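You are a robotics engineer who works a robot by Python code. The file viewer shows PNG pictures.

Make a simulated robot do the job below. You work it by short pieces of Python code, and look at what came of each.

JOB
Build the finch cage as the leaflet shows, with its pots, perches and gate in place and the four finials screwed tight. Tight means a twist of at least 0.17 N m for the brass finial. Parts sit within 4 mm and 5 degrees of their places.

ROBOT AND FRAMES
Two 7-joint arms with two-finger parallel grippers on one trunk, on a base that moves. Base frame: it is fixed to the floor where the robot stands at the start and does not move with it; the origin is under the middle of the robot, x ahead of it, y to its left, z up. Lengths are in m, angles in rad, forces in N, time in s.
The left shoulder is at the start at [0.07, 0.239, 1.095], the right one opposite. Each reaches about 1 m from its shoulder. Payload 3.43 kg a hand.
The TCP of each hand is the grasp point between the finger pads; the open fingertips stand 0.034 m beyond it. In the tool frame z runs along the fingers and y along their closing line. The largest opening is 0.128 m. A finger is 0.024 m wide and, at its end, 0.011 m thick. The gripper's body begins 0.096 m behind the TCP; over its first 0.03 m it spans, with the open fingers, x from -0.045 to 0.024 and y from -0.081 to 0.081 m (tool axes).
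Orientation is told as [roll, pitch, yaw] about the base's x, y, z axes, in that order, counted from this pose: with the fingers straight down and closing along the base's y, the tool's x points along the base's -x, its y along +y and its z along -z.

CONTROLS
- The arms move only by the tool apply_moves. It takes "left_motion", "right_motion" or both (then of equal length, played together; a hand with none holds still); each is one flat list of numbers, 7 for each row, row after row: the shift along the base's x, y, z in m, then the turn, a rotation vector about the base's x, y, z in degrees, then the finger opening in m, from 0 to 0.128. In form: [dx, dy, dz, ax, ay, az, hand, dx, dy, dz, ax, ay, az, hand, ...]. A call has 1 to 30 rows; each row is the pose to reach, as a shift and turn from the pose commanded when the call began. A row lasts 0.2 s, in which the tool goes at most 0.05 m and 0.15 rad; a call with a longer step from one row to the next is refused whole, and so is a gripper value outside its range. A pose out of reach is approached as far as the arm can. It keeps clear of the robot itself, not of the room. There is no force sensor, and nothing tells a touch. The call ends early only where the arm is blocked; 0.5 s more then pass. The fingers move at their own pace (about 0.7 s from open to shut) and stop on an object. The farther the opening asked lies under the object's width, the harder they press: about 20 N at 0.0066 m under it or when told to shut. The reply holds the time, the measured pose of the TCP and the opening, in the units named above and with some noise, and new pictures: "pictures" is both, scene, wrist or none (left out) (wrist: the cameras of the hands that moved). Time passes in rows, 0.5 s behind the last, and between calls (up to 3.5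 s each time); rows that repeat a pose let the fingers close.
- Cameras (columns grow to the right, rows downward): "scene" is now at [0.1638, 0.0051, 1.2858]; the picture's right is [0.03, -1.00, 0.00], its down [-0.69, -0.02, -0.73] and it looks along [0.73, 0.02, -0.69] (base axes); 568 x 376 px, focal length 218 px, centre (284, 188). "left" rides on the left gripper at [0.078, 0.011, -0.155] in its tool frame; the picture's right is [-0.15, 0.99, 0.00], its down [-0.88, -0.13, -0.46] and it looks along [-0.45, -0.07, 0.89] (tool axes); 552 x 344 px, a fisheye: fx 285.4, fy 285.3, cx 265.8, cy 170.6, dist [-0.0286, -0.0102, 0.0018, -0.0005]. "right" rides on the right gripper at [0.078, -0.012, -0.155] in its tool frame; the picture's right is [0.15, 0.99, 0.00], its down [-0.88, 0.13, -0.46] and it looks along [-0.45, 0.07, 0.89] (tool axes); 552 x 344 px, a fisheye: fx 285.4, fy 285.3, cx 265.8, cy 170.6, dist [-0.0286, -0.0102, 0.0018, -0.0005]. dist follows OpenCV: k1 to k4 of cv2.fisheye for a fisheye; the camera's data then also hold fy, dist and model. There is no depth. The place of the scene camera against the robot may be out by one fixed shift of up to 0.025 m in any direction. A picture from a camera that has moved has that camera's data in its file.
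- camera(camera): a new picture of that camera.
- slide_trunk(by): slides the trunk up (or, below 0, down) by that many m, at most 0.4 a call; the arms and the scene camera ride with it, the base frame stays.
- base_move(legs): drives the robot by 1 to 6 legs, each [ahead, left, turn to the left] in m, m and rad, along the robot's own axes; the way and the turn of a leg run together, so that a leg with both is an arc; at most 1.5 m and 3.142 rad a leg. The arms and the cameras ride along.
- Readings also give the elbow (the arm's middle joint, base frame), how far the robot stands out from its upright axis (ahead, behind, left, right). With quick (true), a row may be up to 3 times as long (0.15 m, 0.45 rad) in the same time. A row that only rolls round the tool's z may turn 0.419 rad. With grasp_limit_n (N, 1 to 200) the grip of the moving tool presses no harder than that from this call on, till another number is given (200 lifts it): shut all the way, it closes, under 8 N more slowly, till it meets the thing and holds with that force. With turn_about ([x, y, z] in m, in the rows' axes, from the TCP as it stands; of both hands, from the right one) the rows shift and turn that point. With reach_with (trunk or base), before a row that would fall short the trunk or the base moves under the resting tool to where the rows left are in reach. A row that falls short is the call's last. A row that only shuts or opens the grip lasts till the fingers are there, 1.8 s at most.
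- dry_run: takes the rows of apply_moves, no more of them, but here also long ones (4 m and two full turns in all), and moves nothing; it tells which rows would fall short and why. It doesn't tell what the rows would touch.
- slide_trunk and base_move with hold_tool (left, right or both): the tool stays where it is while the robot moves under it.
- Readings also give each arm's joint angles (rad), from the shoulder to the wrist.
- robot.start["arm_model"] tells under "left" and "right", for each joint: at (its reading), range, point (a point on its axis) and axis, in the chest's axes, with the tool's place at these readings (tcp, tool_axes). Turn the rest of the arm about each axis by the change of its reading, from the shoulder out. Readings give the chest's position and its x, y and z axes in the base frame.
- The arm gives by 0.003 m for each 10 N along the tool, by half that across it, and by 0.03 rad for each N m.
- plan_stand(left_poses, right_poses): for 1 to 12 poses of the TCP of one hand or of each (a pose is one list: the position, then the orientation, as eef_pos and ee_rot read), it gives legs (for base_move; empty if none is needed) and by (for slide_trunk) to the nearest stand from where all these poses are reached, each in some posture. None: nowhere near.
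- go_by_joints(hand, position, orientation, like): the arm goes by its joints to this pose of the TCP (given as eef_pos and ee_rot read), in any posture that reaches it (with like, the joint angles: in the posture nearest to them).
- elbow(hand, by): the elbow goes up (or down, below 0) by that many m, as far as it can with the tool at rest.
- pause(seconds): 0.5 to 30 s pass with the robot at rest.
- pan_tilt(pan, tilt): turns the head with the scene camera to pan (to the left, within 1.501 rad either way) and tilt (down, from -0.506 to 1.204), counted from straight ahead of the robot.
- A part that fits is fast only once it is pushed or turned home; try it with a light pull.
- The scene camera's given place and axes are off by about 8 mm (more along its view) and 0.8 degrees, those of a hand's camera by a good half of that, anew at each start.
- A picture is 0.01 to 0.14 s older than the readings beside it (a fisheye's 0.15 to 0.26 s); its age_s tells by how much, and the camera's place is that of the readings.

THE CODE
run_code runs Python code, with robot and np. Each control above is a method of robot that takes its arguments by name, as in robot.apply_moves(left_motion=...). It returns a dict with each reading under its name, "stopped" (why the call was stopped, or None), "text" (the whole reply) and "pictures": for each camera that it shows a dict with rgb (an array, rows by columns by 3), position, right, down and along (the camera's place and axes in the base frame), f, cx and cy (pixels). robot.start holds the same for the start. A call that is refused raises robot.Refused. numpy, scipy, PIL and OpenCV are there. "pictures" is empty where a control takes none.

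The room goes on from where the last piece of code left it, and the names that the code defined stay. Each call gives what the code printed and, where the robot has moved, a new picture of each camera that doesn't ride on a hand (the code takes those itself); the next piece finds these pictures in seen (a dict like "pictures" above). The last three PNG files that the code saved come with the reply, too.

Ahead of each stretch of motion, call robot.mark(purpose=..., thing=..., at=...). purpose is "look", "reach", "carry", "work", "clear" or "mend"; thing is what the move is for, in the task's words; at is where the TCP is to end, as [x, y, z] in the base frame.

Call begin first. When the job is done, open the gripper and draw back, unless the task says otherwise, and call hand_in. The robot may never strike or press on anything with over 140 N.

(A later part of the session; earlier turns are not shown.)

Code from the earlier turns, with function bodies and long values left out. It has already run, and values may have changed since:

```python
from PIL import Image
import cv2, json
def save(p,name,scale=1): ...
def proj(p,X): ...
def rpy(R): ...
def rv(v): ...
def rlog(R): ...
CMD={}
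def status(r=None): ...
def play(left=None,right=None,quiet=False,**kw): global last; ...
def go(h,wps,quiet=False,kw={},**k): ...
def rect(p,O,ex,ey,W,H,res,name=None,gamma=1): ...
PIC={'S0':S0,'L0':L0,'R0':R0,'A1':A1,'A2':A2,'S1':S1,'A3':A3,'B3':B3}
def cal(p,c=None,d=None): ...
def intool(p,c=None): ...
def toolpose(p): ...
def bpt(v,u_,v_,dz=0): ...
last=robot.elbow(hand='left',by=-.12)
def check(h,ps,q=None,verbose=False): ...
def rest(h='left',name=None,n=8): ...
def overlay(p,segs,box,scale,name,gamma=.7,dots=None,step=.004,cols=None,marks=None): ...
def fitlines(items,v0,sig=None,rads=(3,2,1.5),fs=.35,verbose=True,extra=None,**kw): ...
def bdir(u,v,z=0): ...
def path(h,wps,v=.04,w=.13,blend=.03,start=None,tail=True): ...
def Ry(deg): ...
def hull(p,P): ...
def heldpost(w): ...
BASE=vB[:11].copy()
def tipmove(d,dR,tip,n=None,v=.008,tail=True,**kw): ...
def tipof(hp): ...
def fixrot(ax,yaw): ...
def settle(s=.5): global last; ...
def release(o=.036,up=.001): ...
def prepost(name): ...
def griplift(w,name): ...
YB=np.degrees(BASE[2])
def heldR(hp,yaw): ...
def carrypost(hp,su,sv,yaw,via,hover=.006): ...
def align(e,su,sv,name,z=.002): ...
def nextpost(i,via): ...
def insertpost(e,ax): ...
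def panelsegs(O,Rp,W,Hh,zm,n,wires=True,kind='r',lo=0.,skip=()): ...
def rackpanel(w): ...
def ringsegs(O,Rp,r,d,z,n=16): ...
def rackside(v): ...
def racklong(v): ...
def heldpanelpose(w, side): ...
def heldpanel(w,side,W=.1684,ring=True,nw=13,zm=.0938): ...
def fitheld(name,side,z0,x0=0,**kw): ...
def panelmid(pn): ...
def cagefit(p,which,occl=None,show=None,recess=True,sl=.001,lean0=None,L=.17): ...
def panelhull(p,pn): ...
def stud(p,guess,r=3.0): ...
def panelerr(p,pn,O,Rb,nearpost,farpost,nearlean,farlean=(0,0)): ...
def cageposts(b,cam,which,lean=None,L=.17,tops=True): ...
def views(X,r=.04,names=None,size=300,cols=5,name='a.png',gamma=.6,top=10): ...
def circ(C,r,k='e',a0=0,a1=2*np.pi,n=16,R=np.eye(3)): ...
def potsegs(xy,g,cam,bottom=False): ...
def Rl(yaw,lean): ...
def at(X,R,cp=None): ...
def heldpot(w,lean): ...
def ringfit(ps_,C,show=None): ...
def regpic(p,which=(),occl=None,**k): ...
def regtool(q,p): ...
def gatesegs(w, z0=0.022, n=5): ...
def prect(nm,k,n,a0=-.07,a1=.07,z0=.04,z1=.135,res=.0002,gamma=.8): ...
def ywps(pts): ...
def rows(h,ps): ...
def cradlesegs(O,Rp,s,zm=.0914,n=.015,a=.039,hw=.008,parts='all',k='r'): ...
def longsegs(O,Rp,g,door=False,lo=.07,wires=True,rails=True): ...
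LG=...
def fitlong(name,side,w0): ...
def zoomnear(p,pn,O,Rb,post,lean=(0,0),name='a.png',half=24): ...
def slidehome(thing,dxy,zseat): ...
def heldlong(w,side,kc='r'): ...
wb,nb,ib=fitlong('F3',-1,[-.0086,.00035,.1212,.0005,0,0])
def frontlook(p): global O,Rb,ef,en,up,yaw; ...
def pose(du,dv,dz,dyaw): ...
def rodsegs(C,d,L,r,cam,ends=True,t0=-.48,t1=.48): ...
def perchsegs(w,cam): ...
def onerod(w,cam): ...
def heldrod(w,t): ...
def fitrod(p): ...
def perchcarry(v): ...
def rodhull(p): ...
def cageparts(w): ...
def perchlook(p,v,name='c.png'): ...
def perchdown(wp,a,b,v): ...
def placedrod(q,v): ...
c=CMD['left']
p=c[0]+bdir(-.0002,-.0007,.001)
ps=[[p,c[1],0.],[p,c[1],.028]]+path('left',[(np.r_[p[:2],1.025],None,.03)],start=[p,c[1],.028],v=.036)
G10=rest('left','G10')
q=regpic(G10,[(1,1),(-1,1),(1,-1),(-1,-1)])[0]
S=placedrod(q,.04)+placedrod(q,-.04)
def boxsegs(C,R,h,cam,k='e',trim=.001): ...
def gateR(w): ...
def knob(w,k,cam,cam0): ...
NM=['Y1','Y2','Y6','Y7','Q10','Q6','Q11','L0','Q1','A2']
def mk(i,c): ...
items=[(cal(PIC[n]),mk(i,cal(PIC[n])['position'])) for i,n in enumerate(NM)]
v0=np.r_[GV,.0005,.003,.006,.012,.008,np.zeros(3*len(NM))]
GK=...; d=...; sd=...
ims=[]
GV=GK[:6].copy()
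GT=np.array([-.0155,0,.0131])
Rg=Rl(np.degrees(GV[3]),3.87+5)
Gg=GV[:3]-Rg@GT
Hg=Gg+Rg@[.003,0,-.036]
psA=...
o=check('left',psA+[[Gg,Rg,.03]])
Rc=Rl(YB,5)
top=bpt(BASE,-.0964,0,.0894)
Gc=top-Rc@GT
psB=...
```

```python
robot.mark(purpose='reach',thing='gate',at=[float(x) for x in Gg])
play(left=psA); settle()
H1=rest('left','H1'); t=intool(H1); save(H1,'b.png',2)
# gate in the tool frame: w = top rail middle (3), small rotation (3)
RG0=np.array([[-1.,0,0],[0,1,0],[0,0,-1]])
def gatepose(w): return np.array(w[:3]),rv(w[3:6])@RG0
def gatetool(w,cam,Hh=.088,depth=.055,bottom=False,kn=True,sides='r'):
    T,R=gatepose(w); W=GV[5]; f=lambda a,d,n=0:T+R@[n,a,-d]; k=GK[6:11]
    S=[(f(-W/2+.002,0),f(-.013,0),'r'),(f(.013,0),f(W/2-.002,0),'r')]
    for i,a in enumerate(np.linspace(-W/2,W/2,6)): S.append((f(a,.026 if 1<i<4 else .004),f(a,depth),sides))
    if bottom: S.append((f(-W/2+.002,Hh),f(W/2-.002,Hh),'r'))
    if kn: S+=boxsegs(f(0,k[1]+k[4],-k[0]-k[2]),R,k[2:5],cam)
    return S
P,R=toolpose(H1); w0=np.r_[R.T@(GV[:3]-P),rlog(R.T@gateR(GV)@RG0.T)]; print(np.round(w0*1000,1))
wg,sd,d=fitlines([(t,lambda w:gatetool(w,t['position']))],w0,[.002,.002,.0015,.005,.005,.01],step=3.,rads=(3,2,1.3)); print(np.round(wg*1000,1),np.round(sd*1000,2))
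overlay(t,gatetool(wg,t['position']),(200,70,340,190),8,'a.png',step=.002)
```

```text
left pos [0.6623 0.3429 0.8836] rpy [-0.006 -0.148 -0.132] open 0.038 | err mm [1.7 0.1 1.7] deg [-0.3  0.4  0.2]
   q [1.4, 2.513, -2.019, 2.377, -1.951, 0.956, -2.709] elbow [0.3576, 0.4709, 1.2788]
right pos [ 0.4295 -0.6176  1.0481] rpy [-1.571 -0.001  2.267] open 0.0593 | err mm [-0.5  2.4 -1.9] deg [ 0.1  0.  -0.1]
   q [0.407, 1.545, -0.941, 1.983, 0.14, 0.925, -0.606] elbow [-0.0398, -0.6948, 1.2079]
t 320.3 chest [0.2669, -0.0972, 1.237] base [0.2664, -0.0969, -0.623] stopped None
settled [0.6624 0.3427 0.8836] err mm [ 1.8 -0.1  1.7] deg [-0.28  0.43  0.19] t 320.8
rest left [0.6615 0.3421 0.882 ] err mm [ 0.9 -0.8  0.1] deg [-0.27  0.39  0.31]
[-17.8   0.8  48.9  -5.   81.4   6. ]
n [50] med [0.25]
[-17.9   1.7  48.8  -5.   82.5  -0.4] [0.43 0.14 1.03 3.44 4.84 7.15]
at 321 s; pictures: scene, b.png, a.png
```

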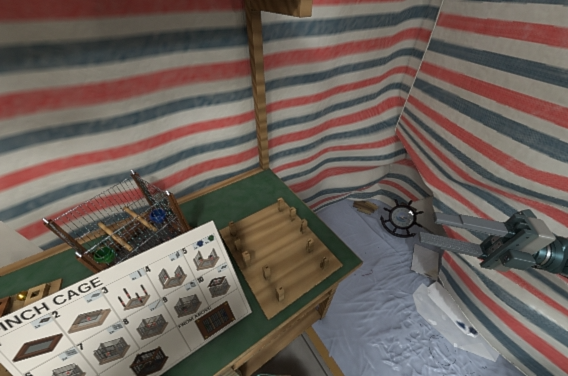

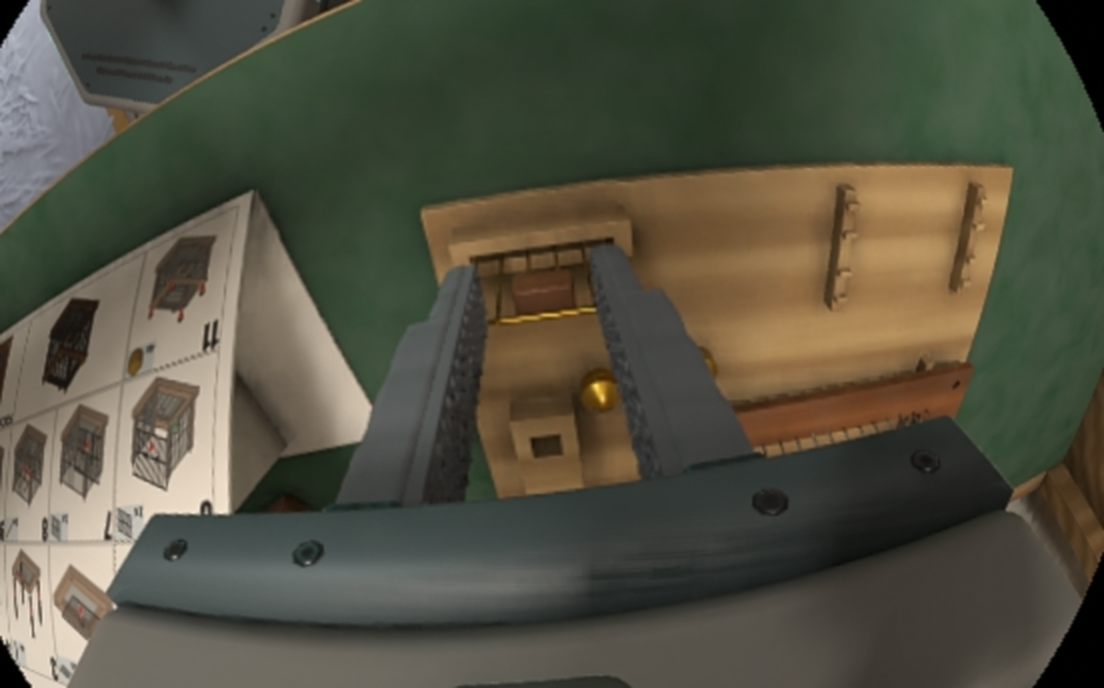

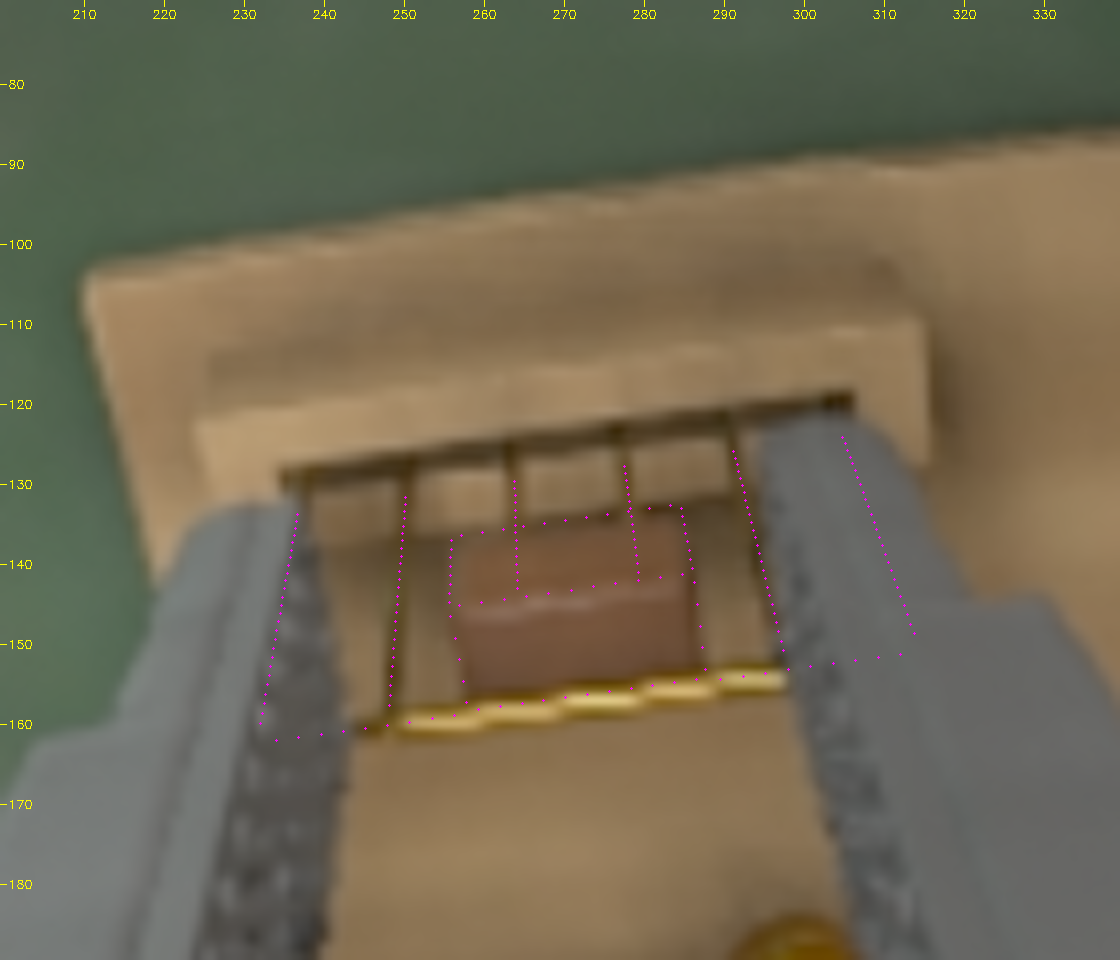

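```python
c=CMD['left']; G=c[0]+c[1]@[-.0024,.0014,.0357]
ps=path('left',[(G+c[1]@[.0012,0,-.012],None,.036),(G,None,.034)],v=.015,blend=.004)+[[G,c[1],.012]]*3
play(left=ps,quiet=True); print('open',last['left_opening'])
H2=rest('left','H2'); t=intool(H2)
wg2,sd,d=fitlines([(t,lambda w:gatetool(w,t['position']))],np.r_[GT,0,.083,0],[.002,.001,.001,.005,.01,.01],step=3.,rads=(3,2,1.3)); print(np.round(wg2*1000,1),np.round(sd*1000,2))
overlay(t,gatetool(wg2,t['position']),(200,80,340,200),8,'a.png',step=.002)
```

```text
open 0.0231
rest left [0.67   0.344  0.8481] err mm [1.4 0.9 1.1] deg [ 0.05  0.1  -0.18]
n [29] med [0.2]
[-16.5   0.3  12.9  -0.5  95.3   0. ] [0.4  0.27 0.84 4.75 7.57 7.99]
at 323 s; pictures: scene, a.png
```

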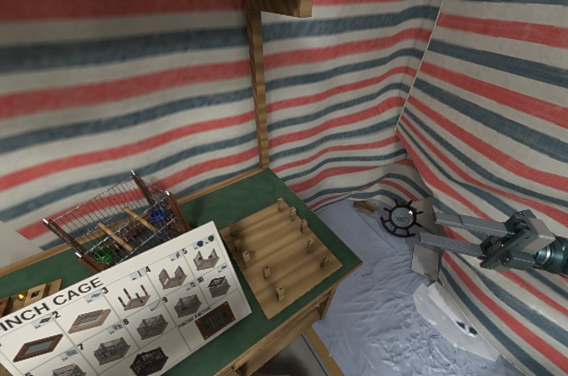

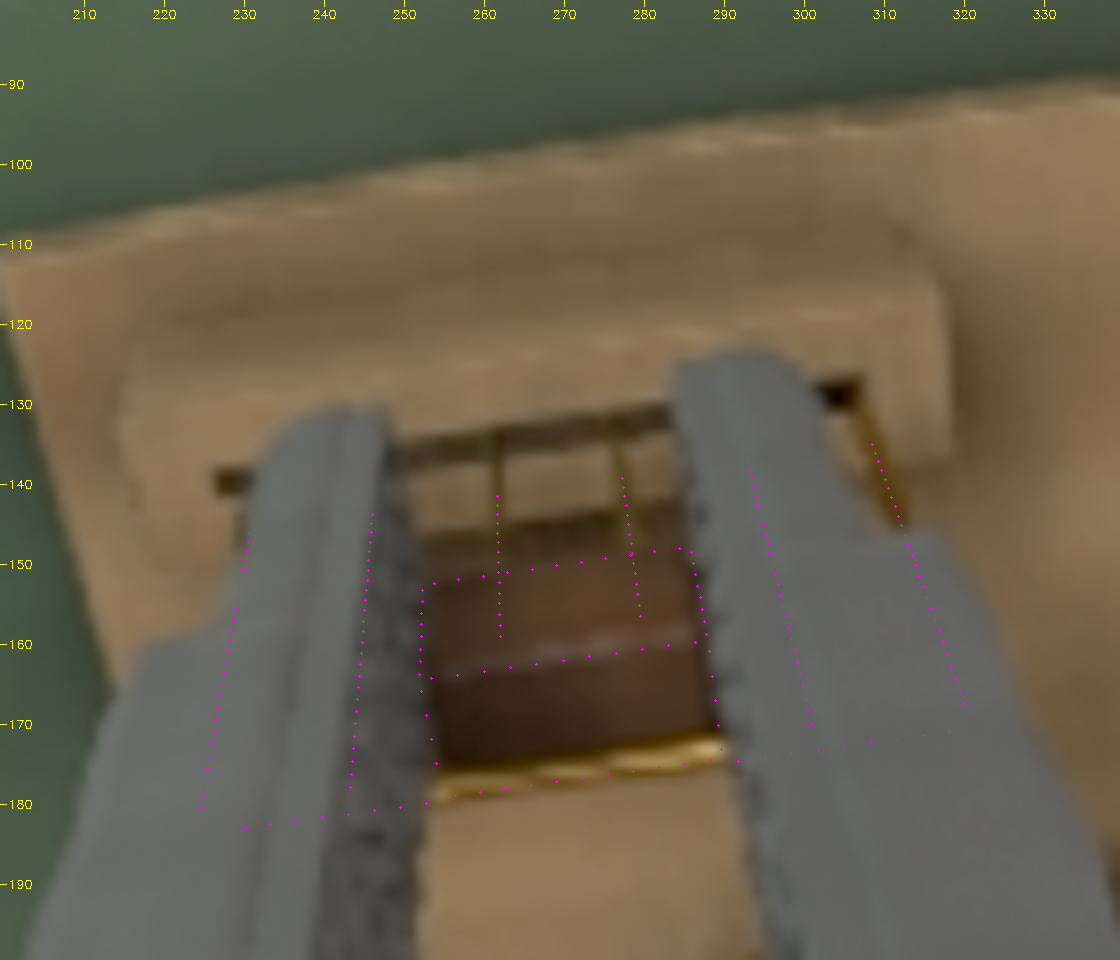

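```python
robot.mark(purpose='carry',thing='gate',at=[float(x) for x in Gc])
c=CMD['left']; upg=gateR(GV)[:,2]
go('left',[(c[0]+upg*.028,None),(c[0]+[.012,-.003,.065],None)],v=.022,blend=.01,quiet=True); settle()
H3=rest('left','H3'); t=intool(H3); print(last['left_opening'])
overlay(t,gatetool(np.r_[GT,0,.087,0],t['position'],bottom=True,depth=.086),(200,80,340,200),8,'a.png',step=.004)
```

```text
settled [0.6808 0.3389 0.9117] err mm [ 0.2 -1.2 -0.3] deg [-0.03  0.22 -0.11] t 325.4
rest left [0.6819 0.3394 0.9118] err mm [ 1.4 -0.7 -0.2] deg [ 0.05  0.29 -0.12]
0.0231
at 325 s; pictures: scene, a.png
```

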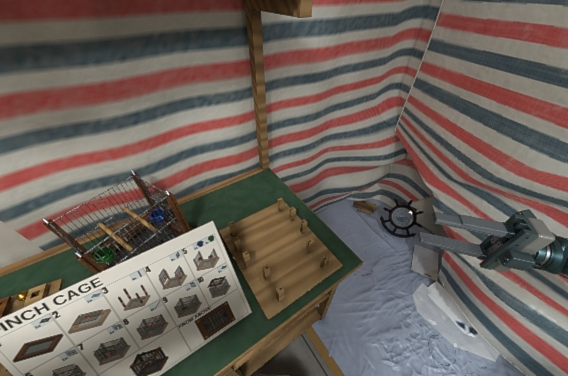

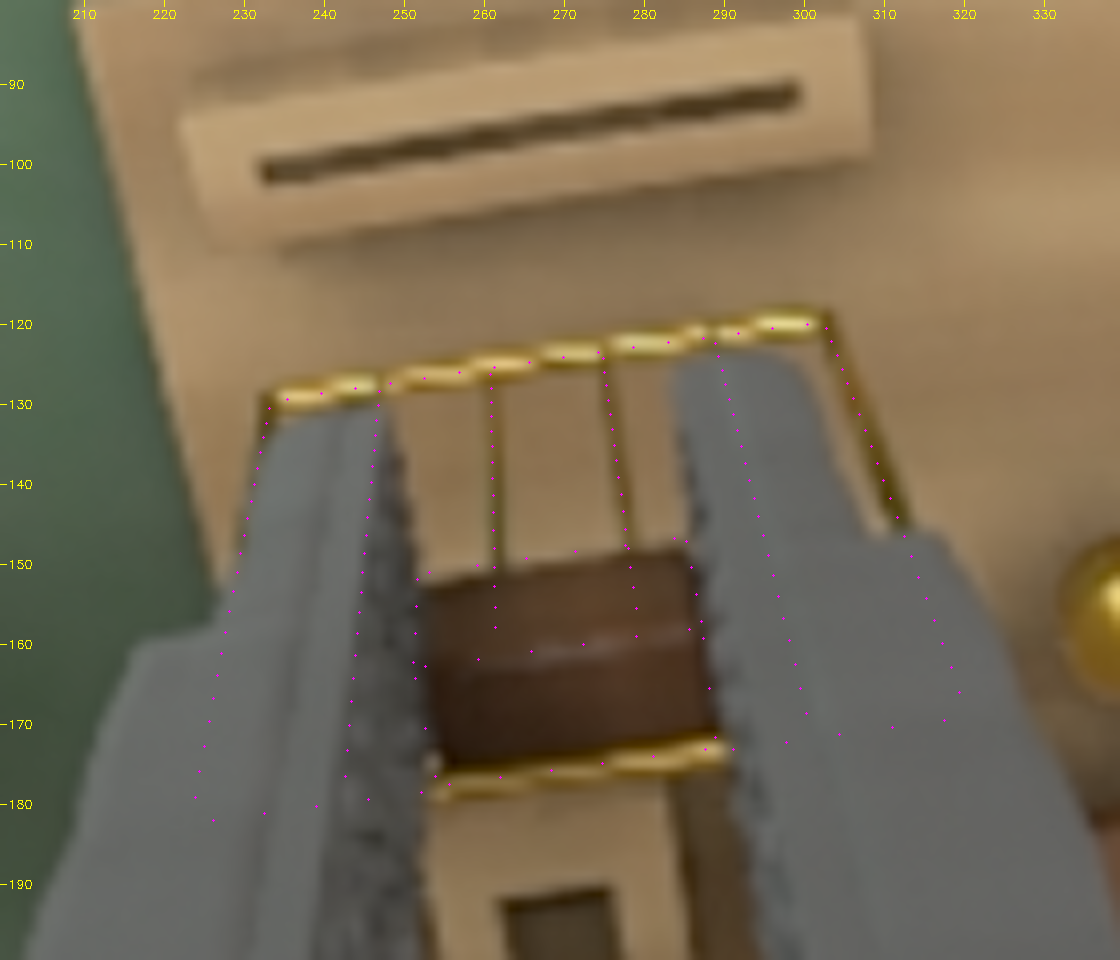

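```python
def heldgate(w,cam):
    T,R=gatepose(w); W=GV[5]; Hh=w[6]; f=lambda a,d,n=0:T+R@[n,a,-d]
    S=[(f(-.011,0),f(.012,0),'rb'),(f(-W/2+.003,Hh),f(W/2-.003,Hh),'rb'),(f(W/2,.043),f(W/2,Hh-.003),'r'),(f(-W/2,.06),f(-W/2,Hh-.002),'r'),(f(W/10,.045),f(W/10,Hh-.005),'r'),(f(-W/10,.045),f(-W/10,Hh-.005),'r')]
    return S
def fitgate(p,w0,name='a.png'):
    t=intool(p); fn=lambda w:heldgate(w,t['position']); S=lambda w:[s for i,s in enumerate(fn(w)) if i!=3]
    w,sd,d=fitlines([(t,S)],w0,[.001,.0006,.0008,.004,.012,.008,.001],step=2.5,rads=(2,1.5,1.2),mask=False)
    T,R=gatepose(w); B=T+R@[0,0,-w[6]]; print('gate in hand',np.round(w*1000,1),'bottom',np.round(B*1000,2))
    if name: overlay(t,fn(w),(200,80,340,200),8,name,step=.004,dots=d[0])
    return w
wg3=fitgate(H3,np.r_[GT,0,.087,0,.088])
Tg,Rgt=gatepose(wg3); GB=Tg+Rgt@[0,0,-wg3[6]]
Rc=rv([0,0,BASE[2]])@Rgt.T; print(np.round(np.degrees(rpy(Rc)),2))
slot=bpt(BASE,-.0964,0,.0015+.069)
Hc=slot+bdir(-.008,0,.016)-Rc@GB
c=CMD['left']
psB=path('left',[((.80,.30,1.05),Rl(8,6)),((.885,.16,1.097),Rl(18,5)),(Hc*[1,1,0]+bdir(-.012,.04,1.097),Rc),(Hc+bdir(-.006,0,.05),Rc),(Hc,Rc)],v=.04,blend=.022)
o2=check('left',psB)
for p_,R_,_ in psB:
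    X=p_+R_@GB; print(np.round(p_,3),'gate bottom (u,v,z)',np.round(rv([0,0,-BASE[2]])@(X-bpt(BASE,0,0))+[0,0,BASE[3]],3))
```

```text
n [60] med [0.2]
gate in hand [-15.6   0.3  13.5   1.   88.   -1.9  88.5] bottom [ -7.84   0.2  101.65]
[ 0.06 -5.04 23.6 ]
check left: rows 20 shelf gap elbow -0.019 fore -0.016 leaflet gap 0.177 elbow z 1.411..1.479 miss 0.0000 joint margin [0.38 0.18 0.79 0.12 0.99 0.75 0.5 ] end q [-0.77  2.32  0.27  2.13 -1.48  0.82 -1.16] elbow [0.824 0.174 1.432]
[0.695 0.335 0.928] gate bottom (u,v,z) [-0.129  0.428  0.829]
[0.72  0.327 0.957] gate bottom (u,v,z) [-0.11   0.412  0.858]
[0.745 0.318 0.987] gate bottom (u,v,z) [-0.09   0.396  0.887]
[0.771 0.31  1.016] gate bottom (u,v,z) [-0.071  0.379  0.916]
[0.796 0.299 1.044] gate bottom (u,v,z) [-0.053  0.361  0.944]
[0.817 0.272 1.059] gate bottom (u,v,z) [-0.045  0.329  0.959]
[0.837 0.24  1.07 ] gate bottom (u,v,z) [-0.04   0.292  0.97 ]
[0.856 0.207 1.081] gate bottom (u,v,z) [-0.035  0.254  0.981]
[0.876 0.174 1.092] gate bottom (u,v,z) [-0.031  0.217  0.991]
[0.883 0.138 1.097] gate bottom (u,v,z) [-0.039  0.182  0.996]
[0.88  0.098 1.097] gate bottom (u,v,z) [-0.058  0.147  0.996]
[0.877 0.059 1.097] gate bottom (u,v,z) [-0.077  0.113  0.996]
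[0.874 0.019 1.097] gate bottom (u,v,z) [-0.096  0.078  0.996]
[ 0.872 -0.018  1.093] gate bottom (u,v,z) [-0.112  0.045  0.992]
[ 0.878 -0.037  1.065] gate bottom (u,v,z) [-0.114  0.025  0.964]
[ 0.887 -0.051  1.029] gate bottom (u,v,z) [-0.112  0.008  0.928]
[ 0.894 -0.057  0.991] gate bottom (u,v,z) [-0.108  0.     0.89 ]
[ 0.896 -0.056  0.969] gate bottom (u,v,z) [-0.105  0.     0.869]
[ 0.897 -0.056  0.961] gate bottom (u,v,z) [-0.104 -0.     0.861]
[ 0.897 -0.056  0.96 ] gate bottom (u,v,z) [-0.104 -0.     0.86 ]
at 325 s; pictures: a.png
```

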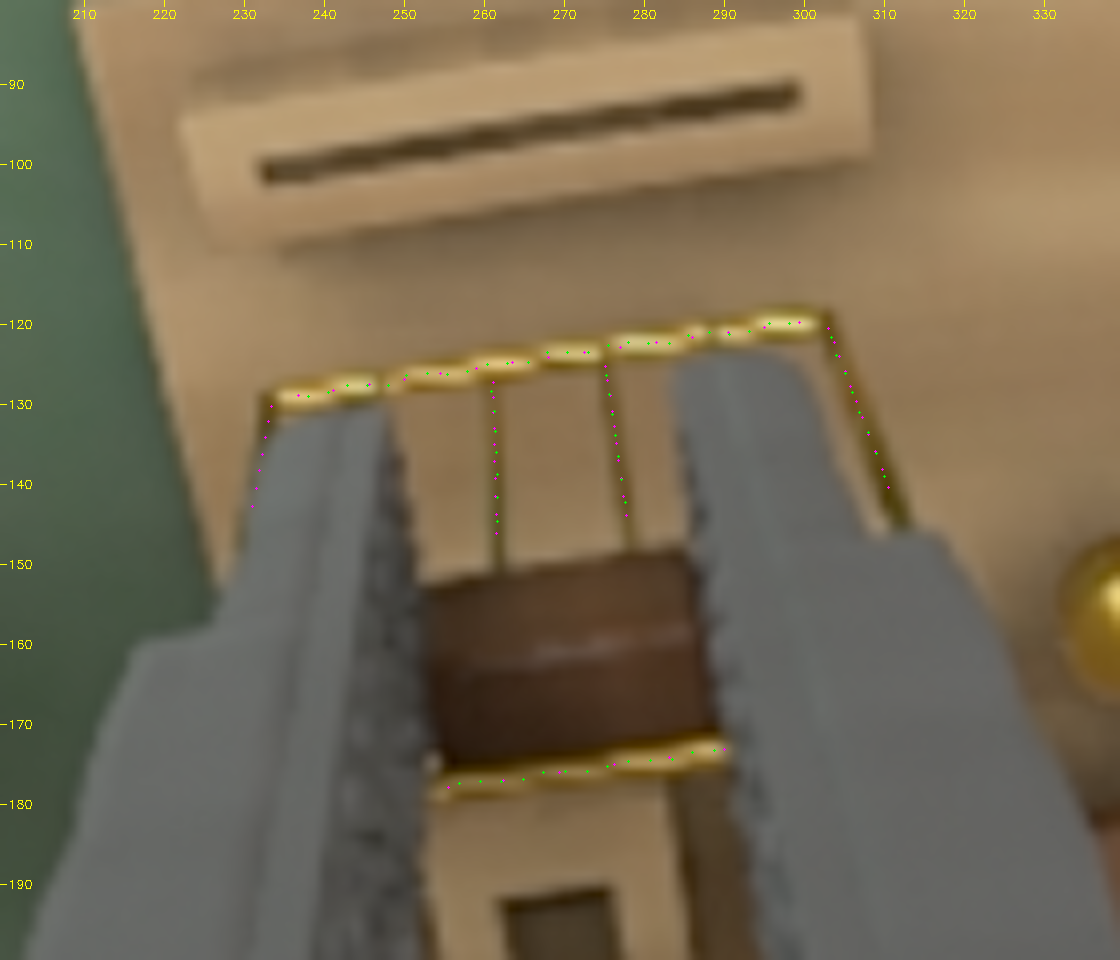

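```python
status()
for (q_,P_,m),p_ in zip(o2,psB): print(np.round(p_[0],3),np.round(q_,2),np.round(P_[3],3))
```

```text
left pos [0.6808 0.3389 0.9117] rpy [-0.001 -0.151 -0.138] open 0.0231 | err mm [ 0.2 -1.2 -0.3] deg [-0.   0.2 -0.1]
   q [0.939, 2.382, -1.874, 2.386, -1.946, 0.607, -2.517] elbow [0.4545, 0.4553, 1.4012]
right pos [ 0.4299 -0.6176  1.048 ] rpy [-1.571 -0.003  2.267] open 0.0593 | err mm [-0.1  2.4 -2. ] deg [ 0.1  0.1 -0.1]
   q [0.407, 1.543, -0.942, 1.981, 0.14, 0.925, -0.607] elbow [-0.0396, -0.6995, 1.2089]
t 325.4 chest [0.2661, -0.0967, 1.2369] base [0.2664, -0.0969, -0.623] stopped None
[0.695 0.335 0.928] [ 0.91  2.39 -1.78  2.39 -1.87  0.64 -2.5 ] [0.454 0.452 1.411]
[0.72  0.327 0.957] [ 0.86  2.38 -1.62  2.38 -1.73  0.71 -2.48] [0.466 0.445 1.425]
[0.745 0.318 0.987] [ 0.82  2.37 -1.48  2.36 -1.59  0.79 -2.46] [0.477 0.44  1.434]
[0.771 0.31  1.016] [ 0.79  2.36 -1.34  2.32 -1.48  0.87 -2.43] [0.49  0.435 1.442]
[0.796 0.299 1.044] [ 0.75  2.34 -1.2   2.27 -1.38  0.95 -2.38] [0.506 0.431 1.447]
[0.817 0.272 1.059] [ 0.69  2.29 -1.07  2.25 -1.35  1.01 -2.27] [0.532 0.426 1.448]
[0.837 0.24  1.07 ] [ 0.62  2.23 -0.92  2.24 -1.33  1.07 -2.14] [0.564 0.419 1.446]
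[0.856 0.207 1.081] [ 0.54  2.17 -0.77  2.22 -1.32  1.13 -2.02] [0.597 0.411 1.441]
[0.876 0.174 1.092] [ 0.43  2.1  -0.59  2.18 -1.3   1.2  -1.91] [0.63  0.401 1.433]
[0.883 0.138 1.097] [ 0.3   2.05 -0.41  2.18 -1.31  1.25 -1.78] [0.661 0.388 1.426]
[0.88  0.098 1.097] [ 0.14  2.03 -0.21  2.2  -1.31  1.26 -1.65] [0.689 0.369 1.425]
[0.877 0.059 1.097] [-0.05  2.07 -0.02  2.22 -1.3   1.23 -1.53] [0.714 0.34  1.439]
[0.874 0.019 1.097] [-0.22  2.14  0.12  2.22 -1.26  1.16 -1.43] [0.734 0.301 1.461]
[ 0.872 -0.018  1.093] [-0.35  2.23  0.22  2.21 -1.24  1.1  -1.35] [0.751 0.261 1.479]
[ 0.878 -0.037  1.065] [-0.46  2.26  0.26  2.19 -1.28  1.02 -1.3 ] [0.772 0.232 1.475]
[ 0.887 -0.051  1.029] [-0.59  2.3   0.28  2.16 -1.34  0.94 -1.25] [0.793 0.205 1.464]
[ 0.894 -0.057  0.991] [-0.69  2.32  0.28  2.14 -1.41  0.87 -1.2 ] [0.812 0.185 1.447]
[ 0.896 -0.056  0.969] [-0.75  2.32  0.27  2.13 -1.46  0.84 -1.17] [0.82  0.177 1.436]
[ 0.897 -0.056  0.961] [-0.77  2.32  0.27  2.13 -1.48  0.82 -1.16] [0.824 0.175 1.432]
[ 0.897 -0.056  0.96 ] [-0.77  2.32  0.27  2.13 -1.48  0.82 -1.16] [0.824 0.174 1.432]
at 325 s; pictures: none, as the robot has not moved
```

```python
ps1=path('left',[((.80,.29,1.04),Rl(8,6))],v=.04)
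check('left',ps1); play(left=ps1)
e0=last['left_elbow'][2]
last=robot.elbow(hand='left',by=float(1.24-e0)); print(last['text']); status()
```

```text
check left: rows 8 shelf gap elbow 0.290 fore 0.133 leaflet gap 0.193 elbow z 1.409..1.439 miss 0.0000 joint margin [1.91 0.18 0.77 0.12 0.98 1.03 0.51] end q [ 0.76  2.31 -1.19  2.27 -1.41  0.98 -2.33] elbow [0.515 0.434 1.439]
left pos [0.8015 0.2916 1.042 ] rpy [-0.004 -0.1    0.136] open 0.0231 | err mm [1.5 1.6 2. ] deg [-0.3  0.2 -0.2]
   q [0.749, 2.311, -1.199, 2.264, -1.396, 0.958, -2.351] elbow [0.5207, 0.4319, 1.4394]
right pos [ 0.4304 -0.617   1.0477] rpy [-1.569 -0.003  2.267] open 0.0593 | err mm [ 0.4  3.  -2.3] deg [ 0.1  0.2 -0.1]
   q [0.407, 1.543, -0.942, 1.979, 0.14, 0.927, -0.609] elbow [-0.0396, -0.6995, 1.2089]
t 327.8 chest [0.2669, -0.0964, 1.2387] base [0.2664, -0.0969, -0.623] stopped None
time: 330.1
left_eef_pos: [0.8002, 0.2917, 1.0398]
left_ee_rot: [-0.004, -0.1, 0.136]
left_opening: 0.0231
left_joint angles: [1.583, 2.178, -1.471, 2.267, -1.578, 1.59, -2.295]
left_elbow: [0.5024, 0.4841, 1.2441]
right_eef_pos: [0.4304, -0.6165, 1.0477]
right_ee_rot: [-1.569, -0.003, 2.267]
right_opening: 0.0593
right_joint angles: [0.401, 1.536, -0.946, 1.974, 0.136, 0.929, -0.614]
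right_elbow: [-0.0407, -0.6969, 1.2117]
trunk travel left (down, up): [-0.719, 0.221]
robot x, y, heading: [0.2664, -0.0969, -0.623]
stands out: [0.491, 0.299, 0.686, 0.737]
chest position: [0.2677, -0.0965, 1.2432]
chest axes: [[0.8121, -0.5835, -0.0009], [0.5835, 0.8121, -0.0002], [0.0009, -0.0003, 1.0]]
head pan, tilt: [0.035, 0.752]
left pos [0.8002 0.2917 1.0398] rpy [-0.004 -0.1    0.136] open 0.0231 | err mm [ 0.2  1.7 -0.2] deg [-0.3  0.2 -0.2]
   q [1.583, 2.178, -1.471, 2.267, -1.578, 1.59, -2.295] elbow [0.5024, 0.4841, 1.2441]
right pos [ 0.4304 -0.6165  1.0477] rpy [-1.569 -0.003  2.267] open 0.0593 | err mm [ 0.4  3.5 -2.3] deg [ 0.1  0.2 -0.1]
   q [0.401, 1.536, -0.946, 1.974, 0.136, 0.929, -0.614] elbow [-0.0407, -0.6969, 1.2117]
t 330.1 chest [0.2677, -0.0965, 1.2432] base [0.2664, -0.0969, -0.623] stopped None
at 330 s; pictures: scene
```

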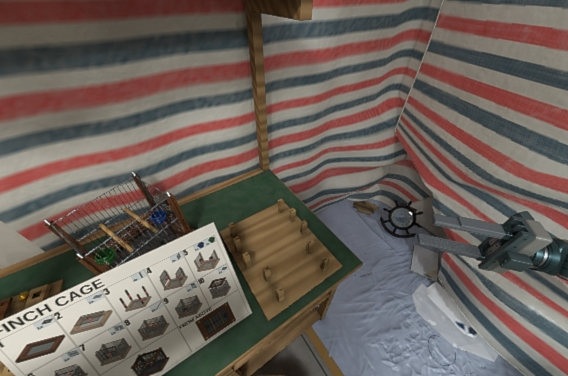

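```python
psB=path('left',[((.885,.16,1.095),Rl(18,5)),(Hc*[1,1,0]+bdir(-.012,.04,1.095),Rc),(Hc+bdir(-.006,0,.05),Rc),(Hc,Rc)],v=.04,blend=.022)
o2=check('left',psB)
assert max(x[1][3,2] for x in o2)<1.29
play(left=psB); settle()
H4=rest('left','H4'); save(H4,'b.png',2); wg4=fitgate(H4,wg3)
```

```text
check left: rows 16 shelf gap elbow 0.104 fore 0.044 leaflet gap 0.144 elbow z 1.209..1.254 miss 0.0000 joint margin [1.39 0.45 1.12 0.23 1.11 0.19 0.8 ] end q [ 1.35  1.21 -1.44  2.13 -1.75  1.59 -1.19] elbow [0.833 0.27  1.209]
left pos [ 0.8976 -0.0562  0.9614] rpy [ 0.004 -0.083  0.407] open 0.0231 | err mm [ 0.5 -0.1  0.9] deg [ 0.   0.3 -0.3]
   q [1.328, 1.218, -1.417, 2.133, -1.759, 1.583, -1.199] elbow [0.8334, 0.2712, 1.2109]
right pos [ 0.4302 -0.6173  1.0476] rpy [-1.571 -0.003  2.267] open 0.0593 | err mm [ 0.2  2.7 -2.4] deg [ 0.1  0.1 -0.1]
   q [0.4, 1.538, -0.949, 1.976, 0.14, 0.929, -0.623] elbow [-0.0394, -0.6978, 1.2164]
t 333.6 chest [0.2686, -0.0976, 1.2438] base [0.2664, -0.0969, -0.623] stopped None
settled [ 0.8975 -0.0561  0.9612] err mm [ 0.4 -0.   0.7] deg [-0.01  0.43 -0.04] t 334.1
rest left [ 0.897  -0.0553  0.9596] err mm [-0.1  0.8 -0.8] deg [ 0.03  0.36 -0.02]
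n [53] med [0.15]
gate in hand [-15.8   0.3  13.3   2.7  93.4  -1.5  88.6] bottom [ -7.51   0.01 101.53]
at 334 s; pictures: scene, b.png, a.png
```

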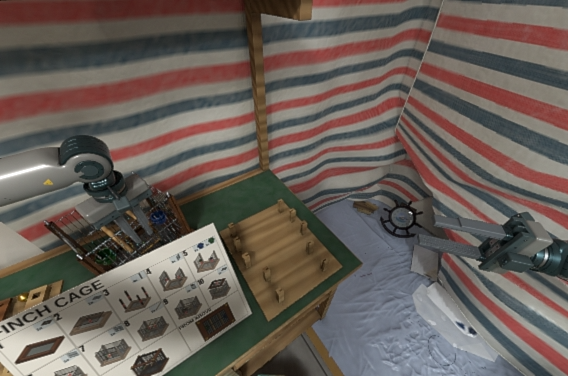

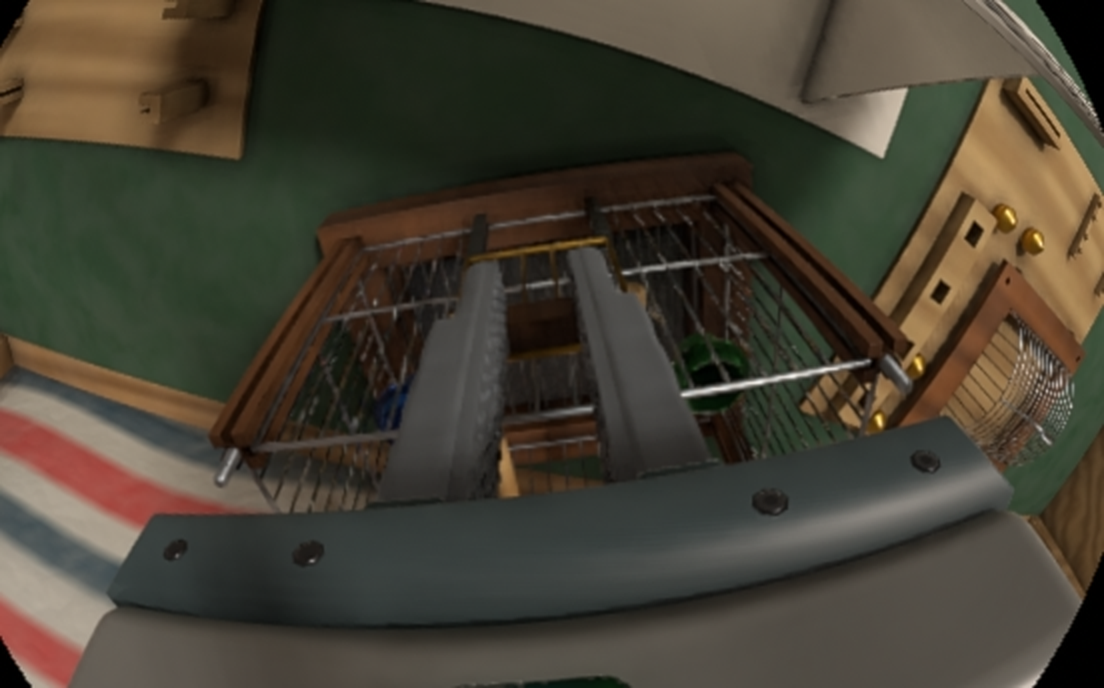

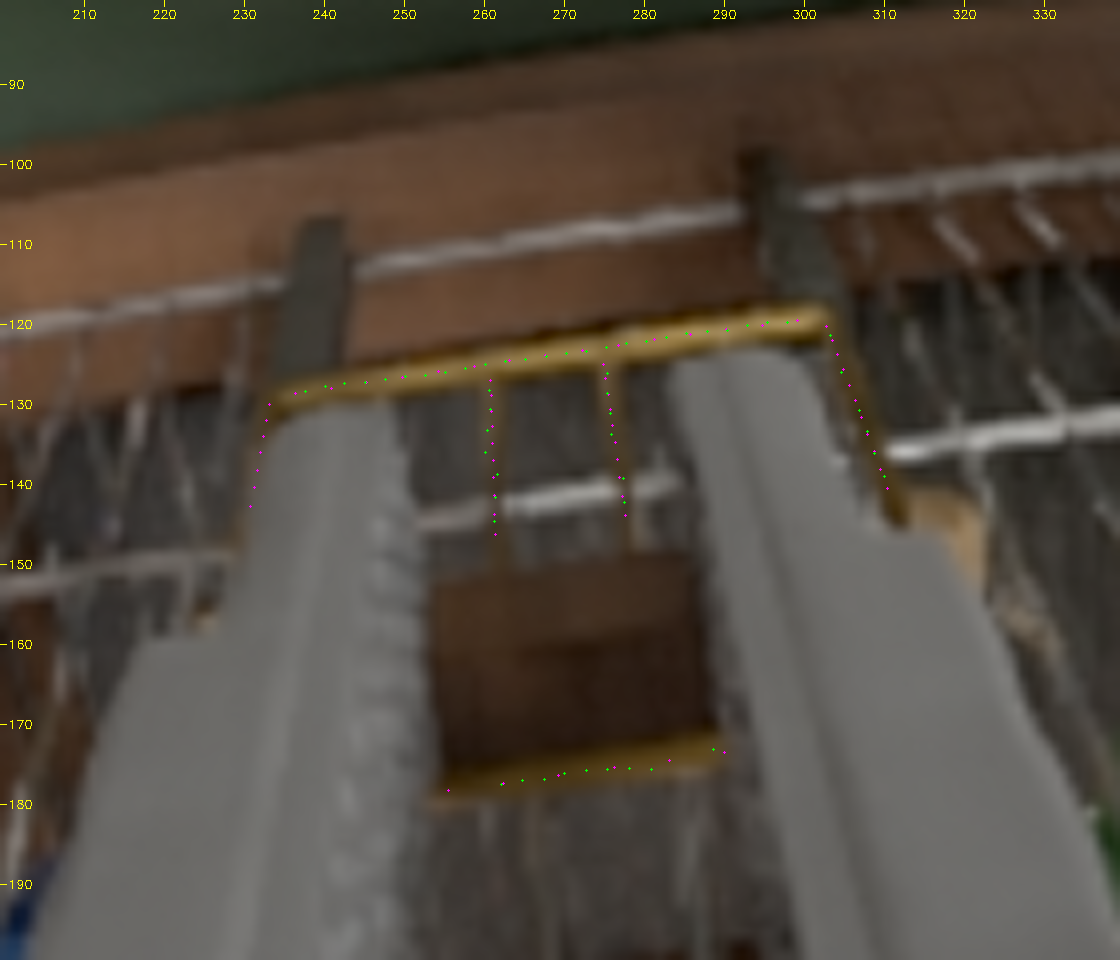

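```python
wgm=(wg3+wg4)/2; Tg,Rgt=gatepose(wgm); GB=Tg+Rgt@[0,0,-wgm[6]]
def gatehull(p):
    return hull(intool(p),[Tg+Rgt@[n,a,z] for n in (-.012,.002) for a in (-.034,.034) for z in (0.002,-.02)]+[Tg+Rgt@[n,a,-.09] for n in (-.002,.002) for a in (-.034,.034)])
def frontmodel(w,gd=(.0281,.0362,.0107,.069)):
    # w: du,dv,dz,lean,yaw,roll
    R=rv([0,0,BASE[2]])@rv([w[5],w[3],w[4]]); Oo=bpt(BASE,-.09+w[0],w[1],.0015+w[2]); f=lambda a,n,z:Oo+R@[-n,a,z]
    W,Hh,zm=LG[:3]; S=[(f(-.1,0,Hh),f(.1,0,Hh),'rb'),(f(-.1,0,zm),f(.1,0,zm),'rb')]+[(f(a,0,0),f(b,0,0),'rb') for a,b in ((-.1,-.04),(-.025,.025),(.04,.1))]
    for s in (-1,1):
        for a in gd[:2]: S.append((f(s*a,gd[2],.002),f(s*a,gd[2],gd[3]-.002),'e'))
    return S,f
def gatelook(p,name='a.png'):
    global eg
    occ=[gatehull(p)]; q=regpic(p,[(-1,1),(-1,-1)],occl=occ)[0]
    w,sd,d=fitlines([(q,lambda w:frontmodel(w)[0])],np.zeros(6),[.0005,.001,.0003,.003,.003,.001],occl=occ,step=2.5,rads=(2.5,1.8,1.3)); print('front panel',np.round(w*1000,2),np.round(sd*1000,2))
    S,f=frontmodel(w); P,R=regtool(q,p); Rb_=rv([0,0,BASE[2]])
    eg=[Rb_.T@(P+R@(GB+Rgt@[0,s*GV[5]/2,0])-f(s*GV[5]/2,.0064,.069)) for s in (-1,1)]
    upv=Rb_.T@R@Rgt[:,2]
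    print('gate corners - slots (u,v,z) mm',np.round(eg[0]*1000,2),np.round(eg[1]*1000,2),'lean deg',np.round(np.degrees(upv[:2]),2))
    for s in (-1,1):
        pts=[(.0281,.0107),(.0362,.0107),(.0362,.0015),(.0281,.0015),(.0281,.004),(.0342,.004),(.0342,.0088),(.0281,.0088),(.0281,.0107)]
        S+=[(f(s*a,n,.069),f(s*a2,n2,.069)) for (a,n),(a2,n2) in zip(pts,pts[1:])]
    Image.fromarray(np.vstack([overlay(q,[],(220,92,320,142),13,None,gamma=.6),overlay(q,S,(220,92,320,142),13,None,step=.0015,gamma=.6)])).save(name)
    return upv
upv=gatelook(H4)
```

```text
n [374] med [0.27]
base d [-0.6   1.12  0.11 -0.33] tilt [0.4 0.6] leans mm {(-1, 1): array([1.24, 1.01]), (-1, -1): array([ 1.62, -0.93])} sd [0.38 0.35 0.34 0.36]
n [174] med [0.14]
front panel [0.05 0.14 0.26 6.35 2.6  0.04] [0.11 0.17 0.27 0.86 0.8  0.93]
gate corners - slots (u,v,z) mm [-8.96 -0.39 15.15] [-8.62 -0.39 15.25] lean deg [ 0.44 -0.09]
at 334 s; pictures: a.png
```

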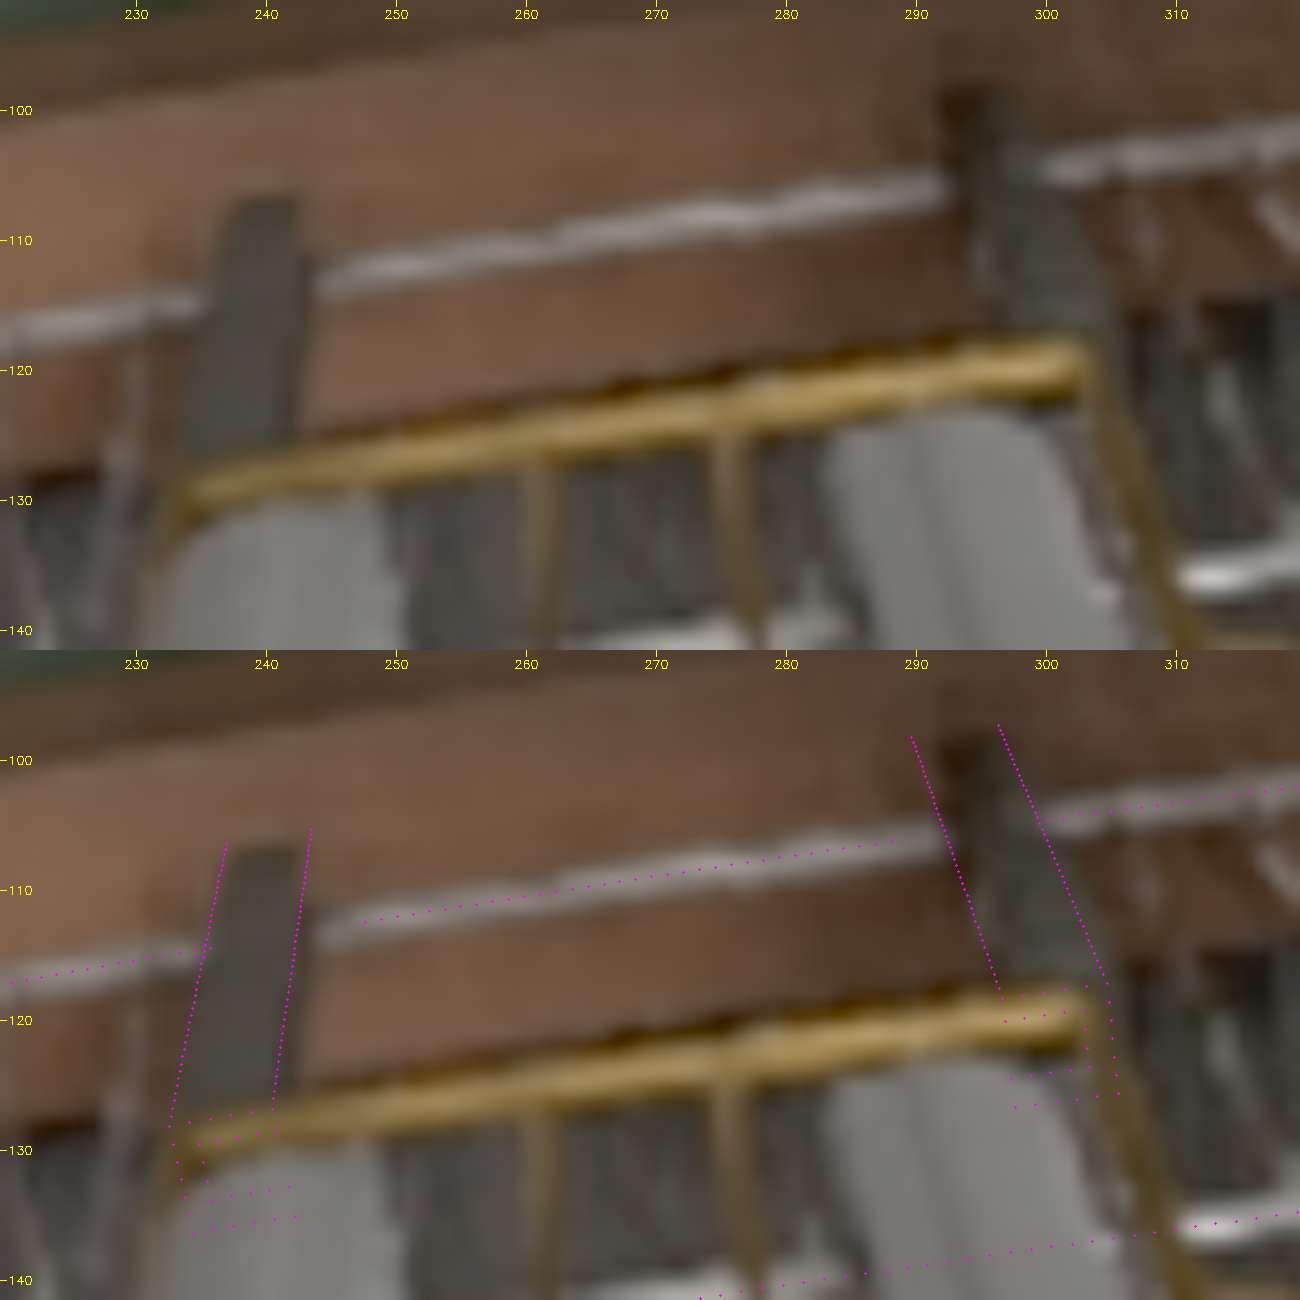

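```python
c=CMD['left']; Tm=c[0]+c[1]@GB; e=(eg[0]+eg[1])/2
R1=rv([0,0,np.radians(.15)])@c[1]; d1=bdir(-e[0],-e[1],0)
ps=path('left',[(Tm+d1+[0,0,-.006]-R1@GB,R1),(Tm+d1+[0,0,-e[2]+.0045]-R1@GB,R1)],v=.008,blend=.002)
play(left=ps,quiet=True); settle()
H5=rest('left','H5'); upv=gatelook(H5)
```

```text
settled [ 0.9039 -0.0511  0.9495] err mm [-1.1  1.1 -0.3] deg [-0.23  0.09 -0.16] t 335.4
rest left [ 0.9031 -0.0515  0.9494] err mm [-1.9  0.7 -0.4] deg [-0.26  0.11 -0.14]
n [410] med [0.23]
base d [-1.22  0.48  0.07  0.27] tilt [0.3 1.1] leans mm {(-1, 1): array([0.43, 0.33]), (-1, -1): array([ 1.82, -0.7 ])} sd [0.33 0.31 0.32 0.35]
n [192] med [0.13]
front panel [-0.01  0.89  0.45  5.69  3.14  0.1 ] [0.1  0.14 0.26 0.85 0.76 0.91]
gate corners - slots (u,v,z) mm [-0.56 -0.53  4.39] [-0.27 -0.53  4.07] lean deg [0.31 0.28]
at 335 s; pictures: scene, a.png
```

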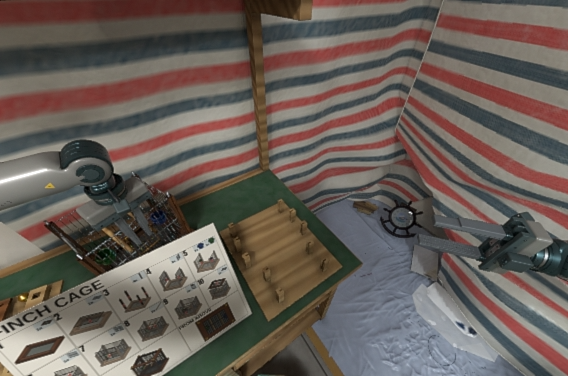

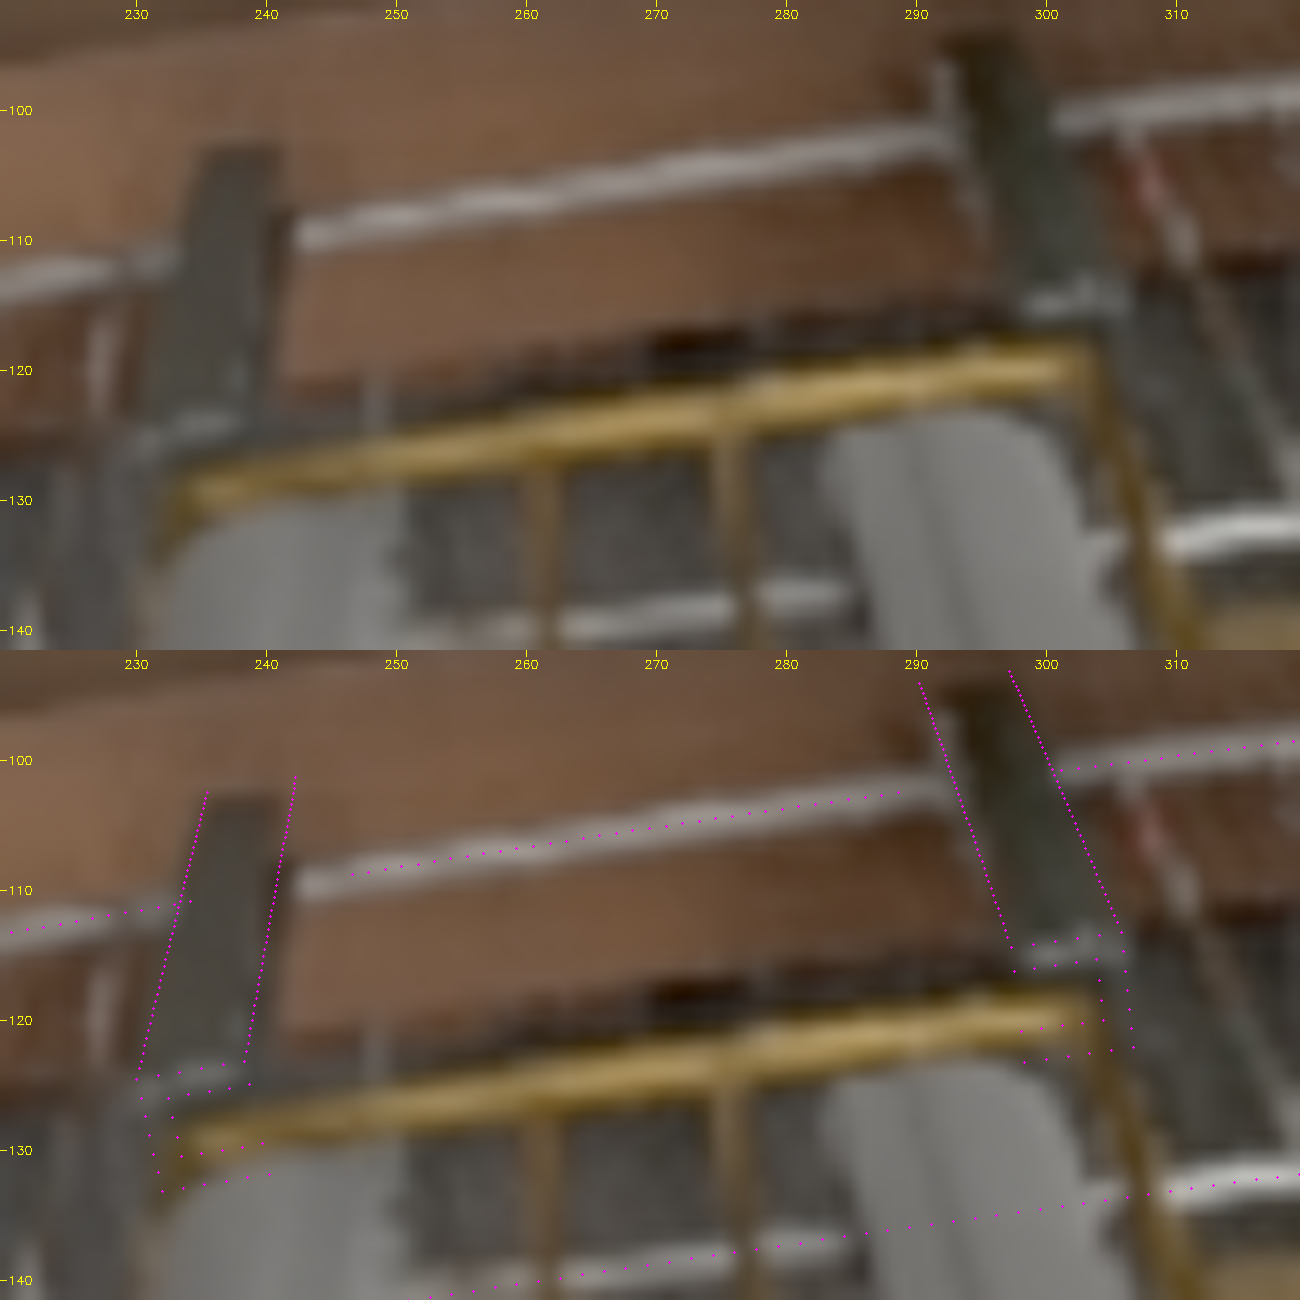

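```python
c=CMD['left']; d1=bdir(.0003,.0005,0)
ps=[[c[0]+d1+[0,0,z],c[1],c[2]] for z in (-.0015,-.0045,-.0075,-.0105,-.0107)]
play(left=ps,quiet=True); settle()
H6=rest('left','H6'); upv=gatelook(H6); w_=fitgate(H6,wgm,None)
```

```text
settled [ 0.9041 -0.05    0.9394] err mm [-0.9  1.6  0.3] deg [-0.2   0.16 -0.21] t 337.2
rest left [ 0.9053 -0.0519  0.9386] err mm [ 0.3 -0.3 -0.4] deg [-0.28  0.2  -0.29]
n [387] med [0.23]
base d [ 0.19 -1.15 -0.1  -0.15] tilt [0.5 1.2] leans mm {(-1, 1): array([0.58, 0.04]), (-1, -1): array([ 1.89, -0.63])} sd [0.34 0.33 0.33 0.36]
n [192] med [0.14]
front panel [-0.    0.59  0.37  6.45  2.43  0.15] [0.1  0.14 0.25 0.9  0.77 0.9 ]
gate corners - slots (u,v,z) mm [ 0.5   0.19 -5.87] [ 0.71  0.19 -6.2 ] lean deg [0.4  0.28]
n [55] med [0.23]
gate in hand [-16.3   0.3  13.1   1.8  99.1  -0.8  88.8] bottom [ -7.56   0.11 101.52]
at 337 s; pictures: scene, a.png
```

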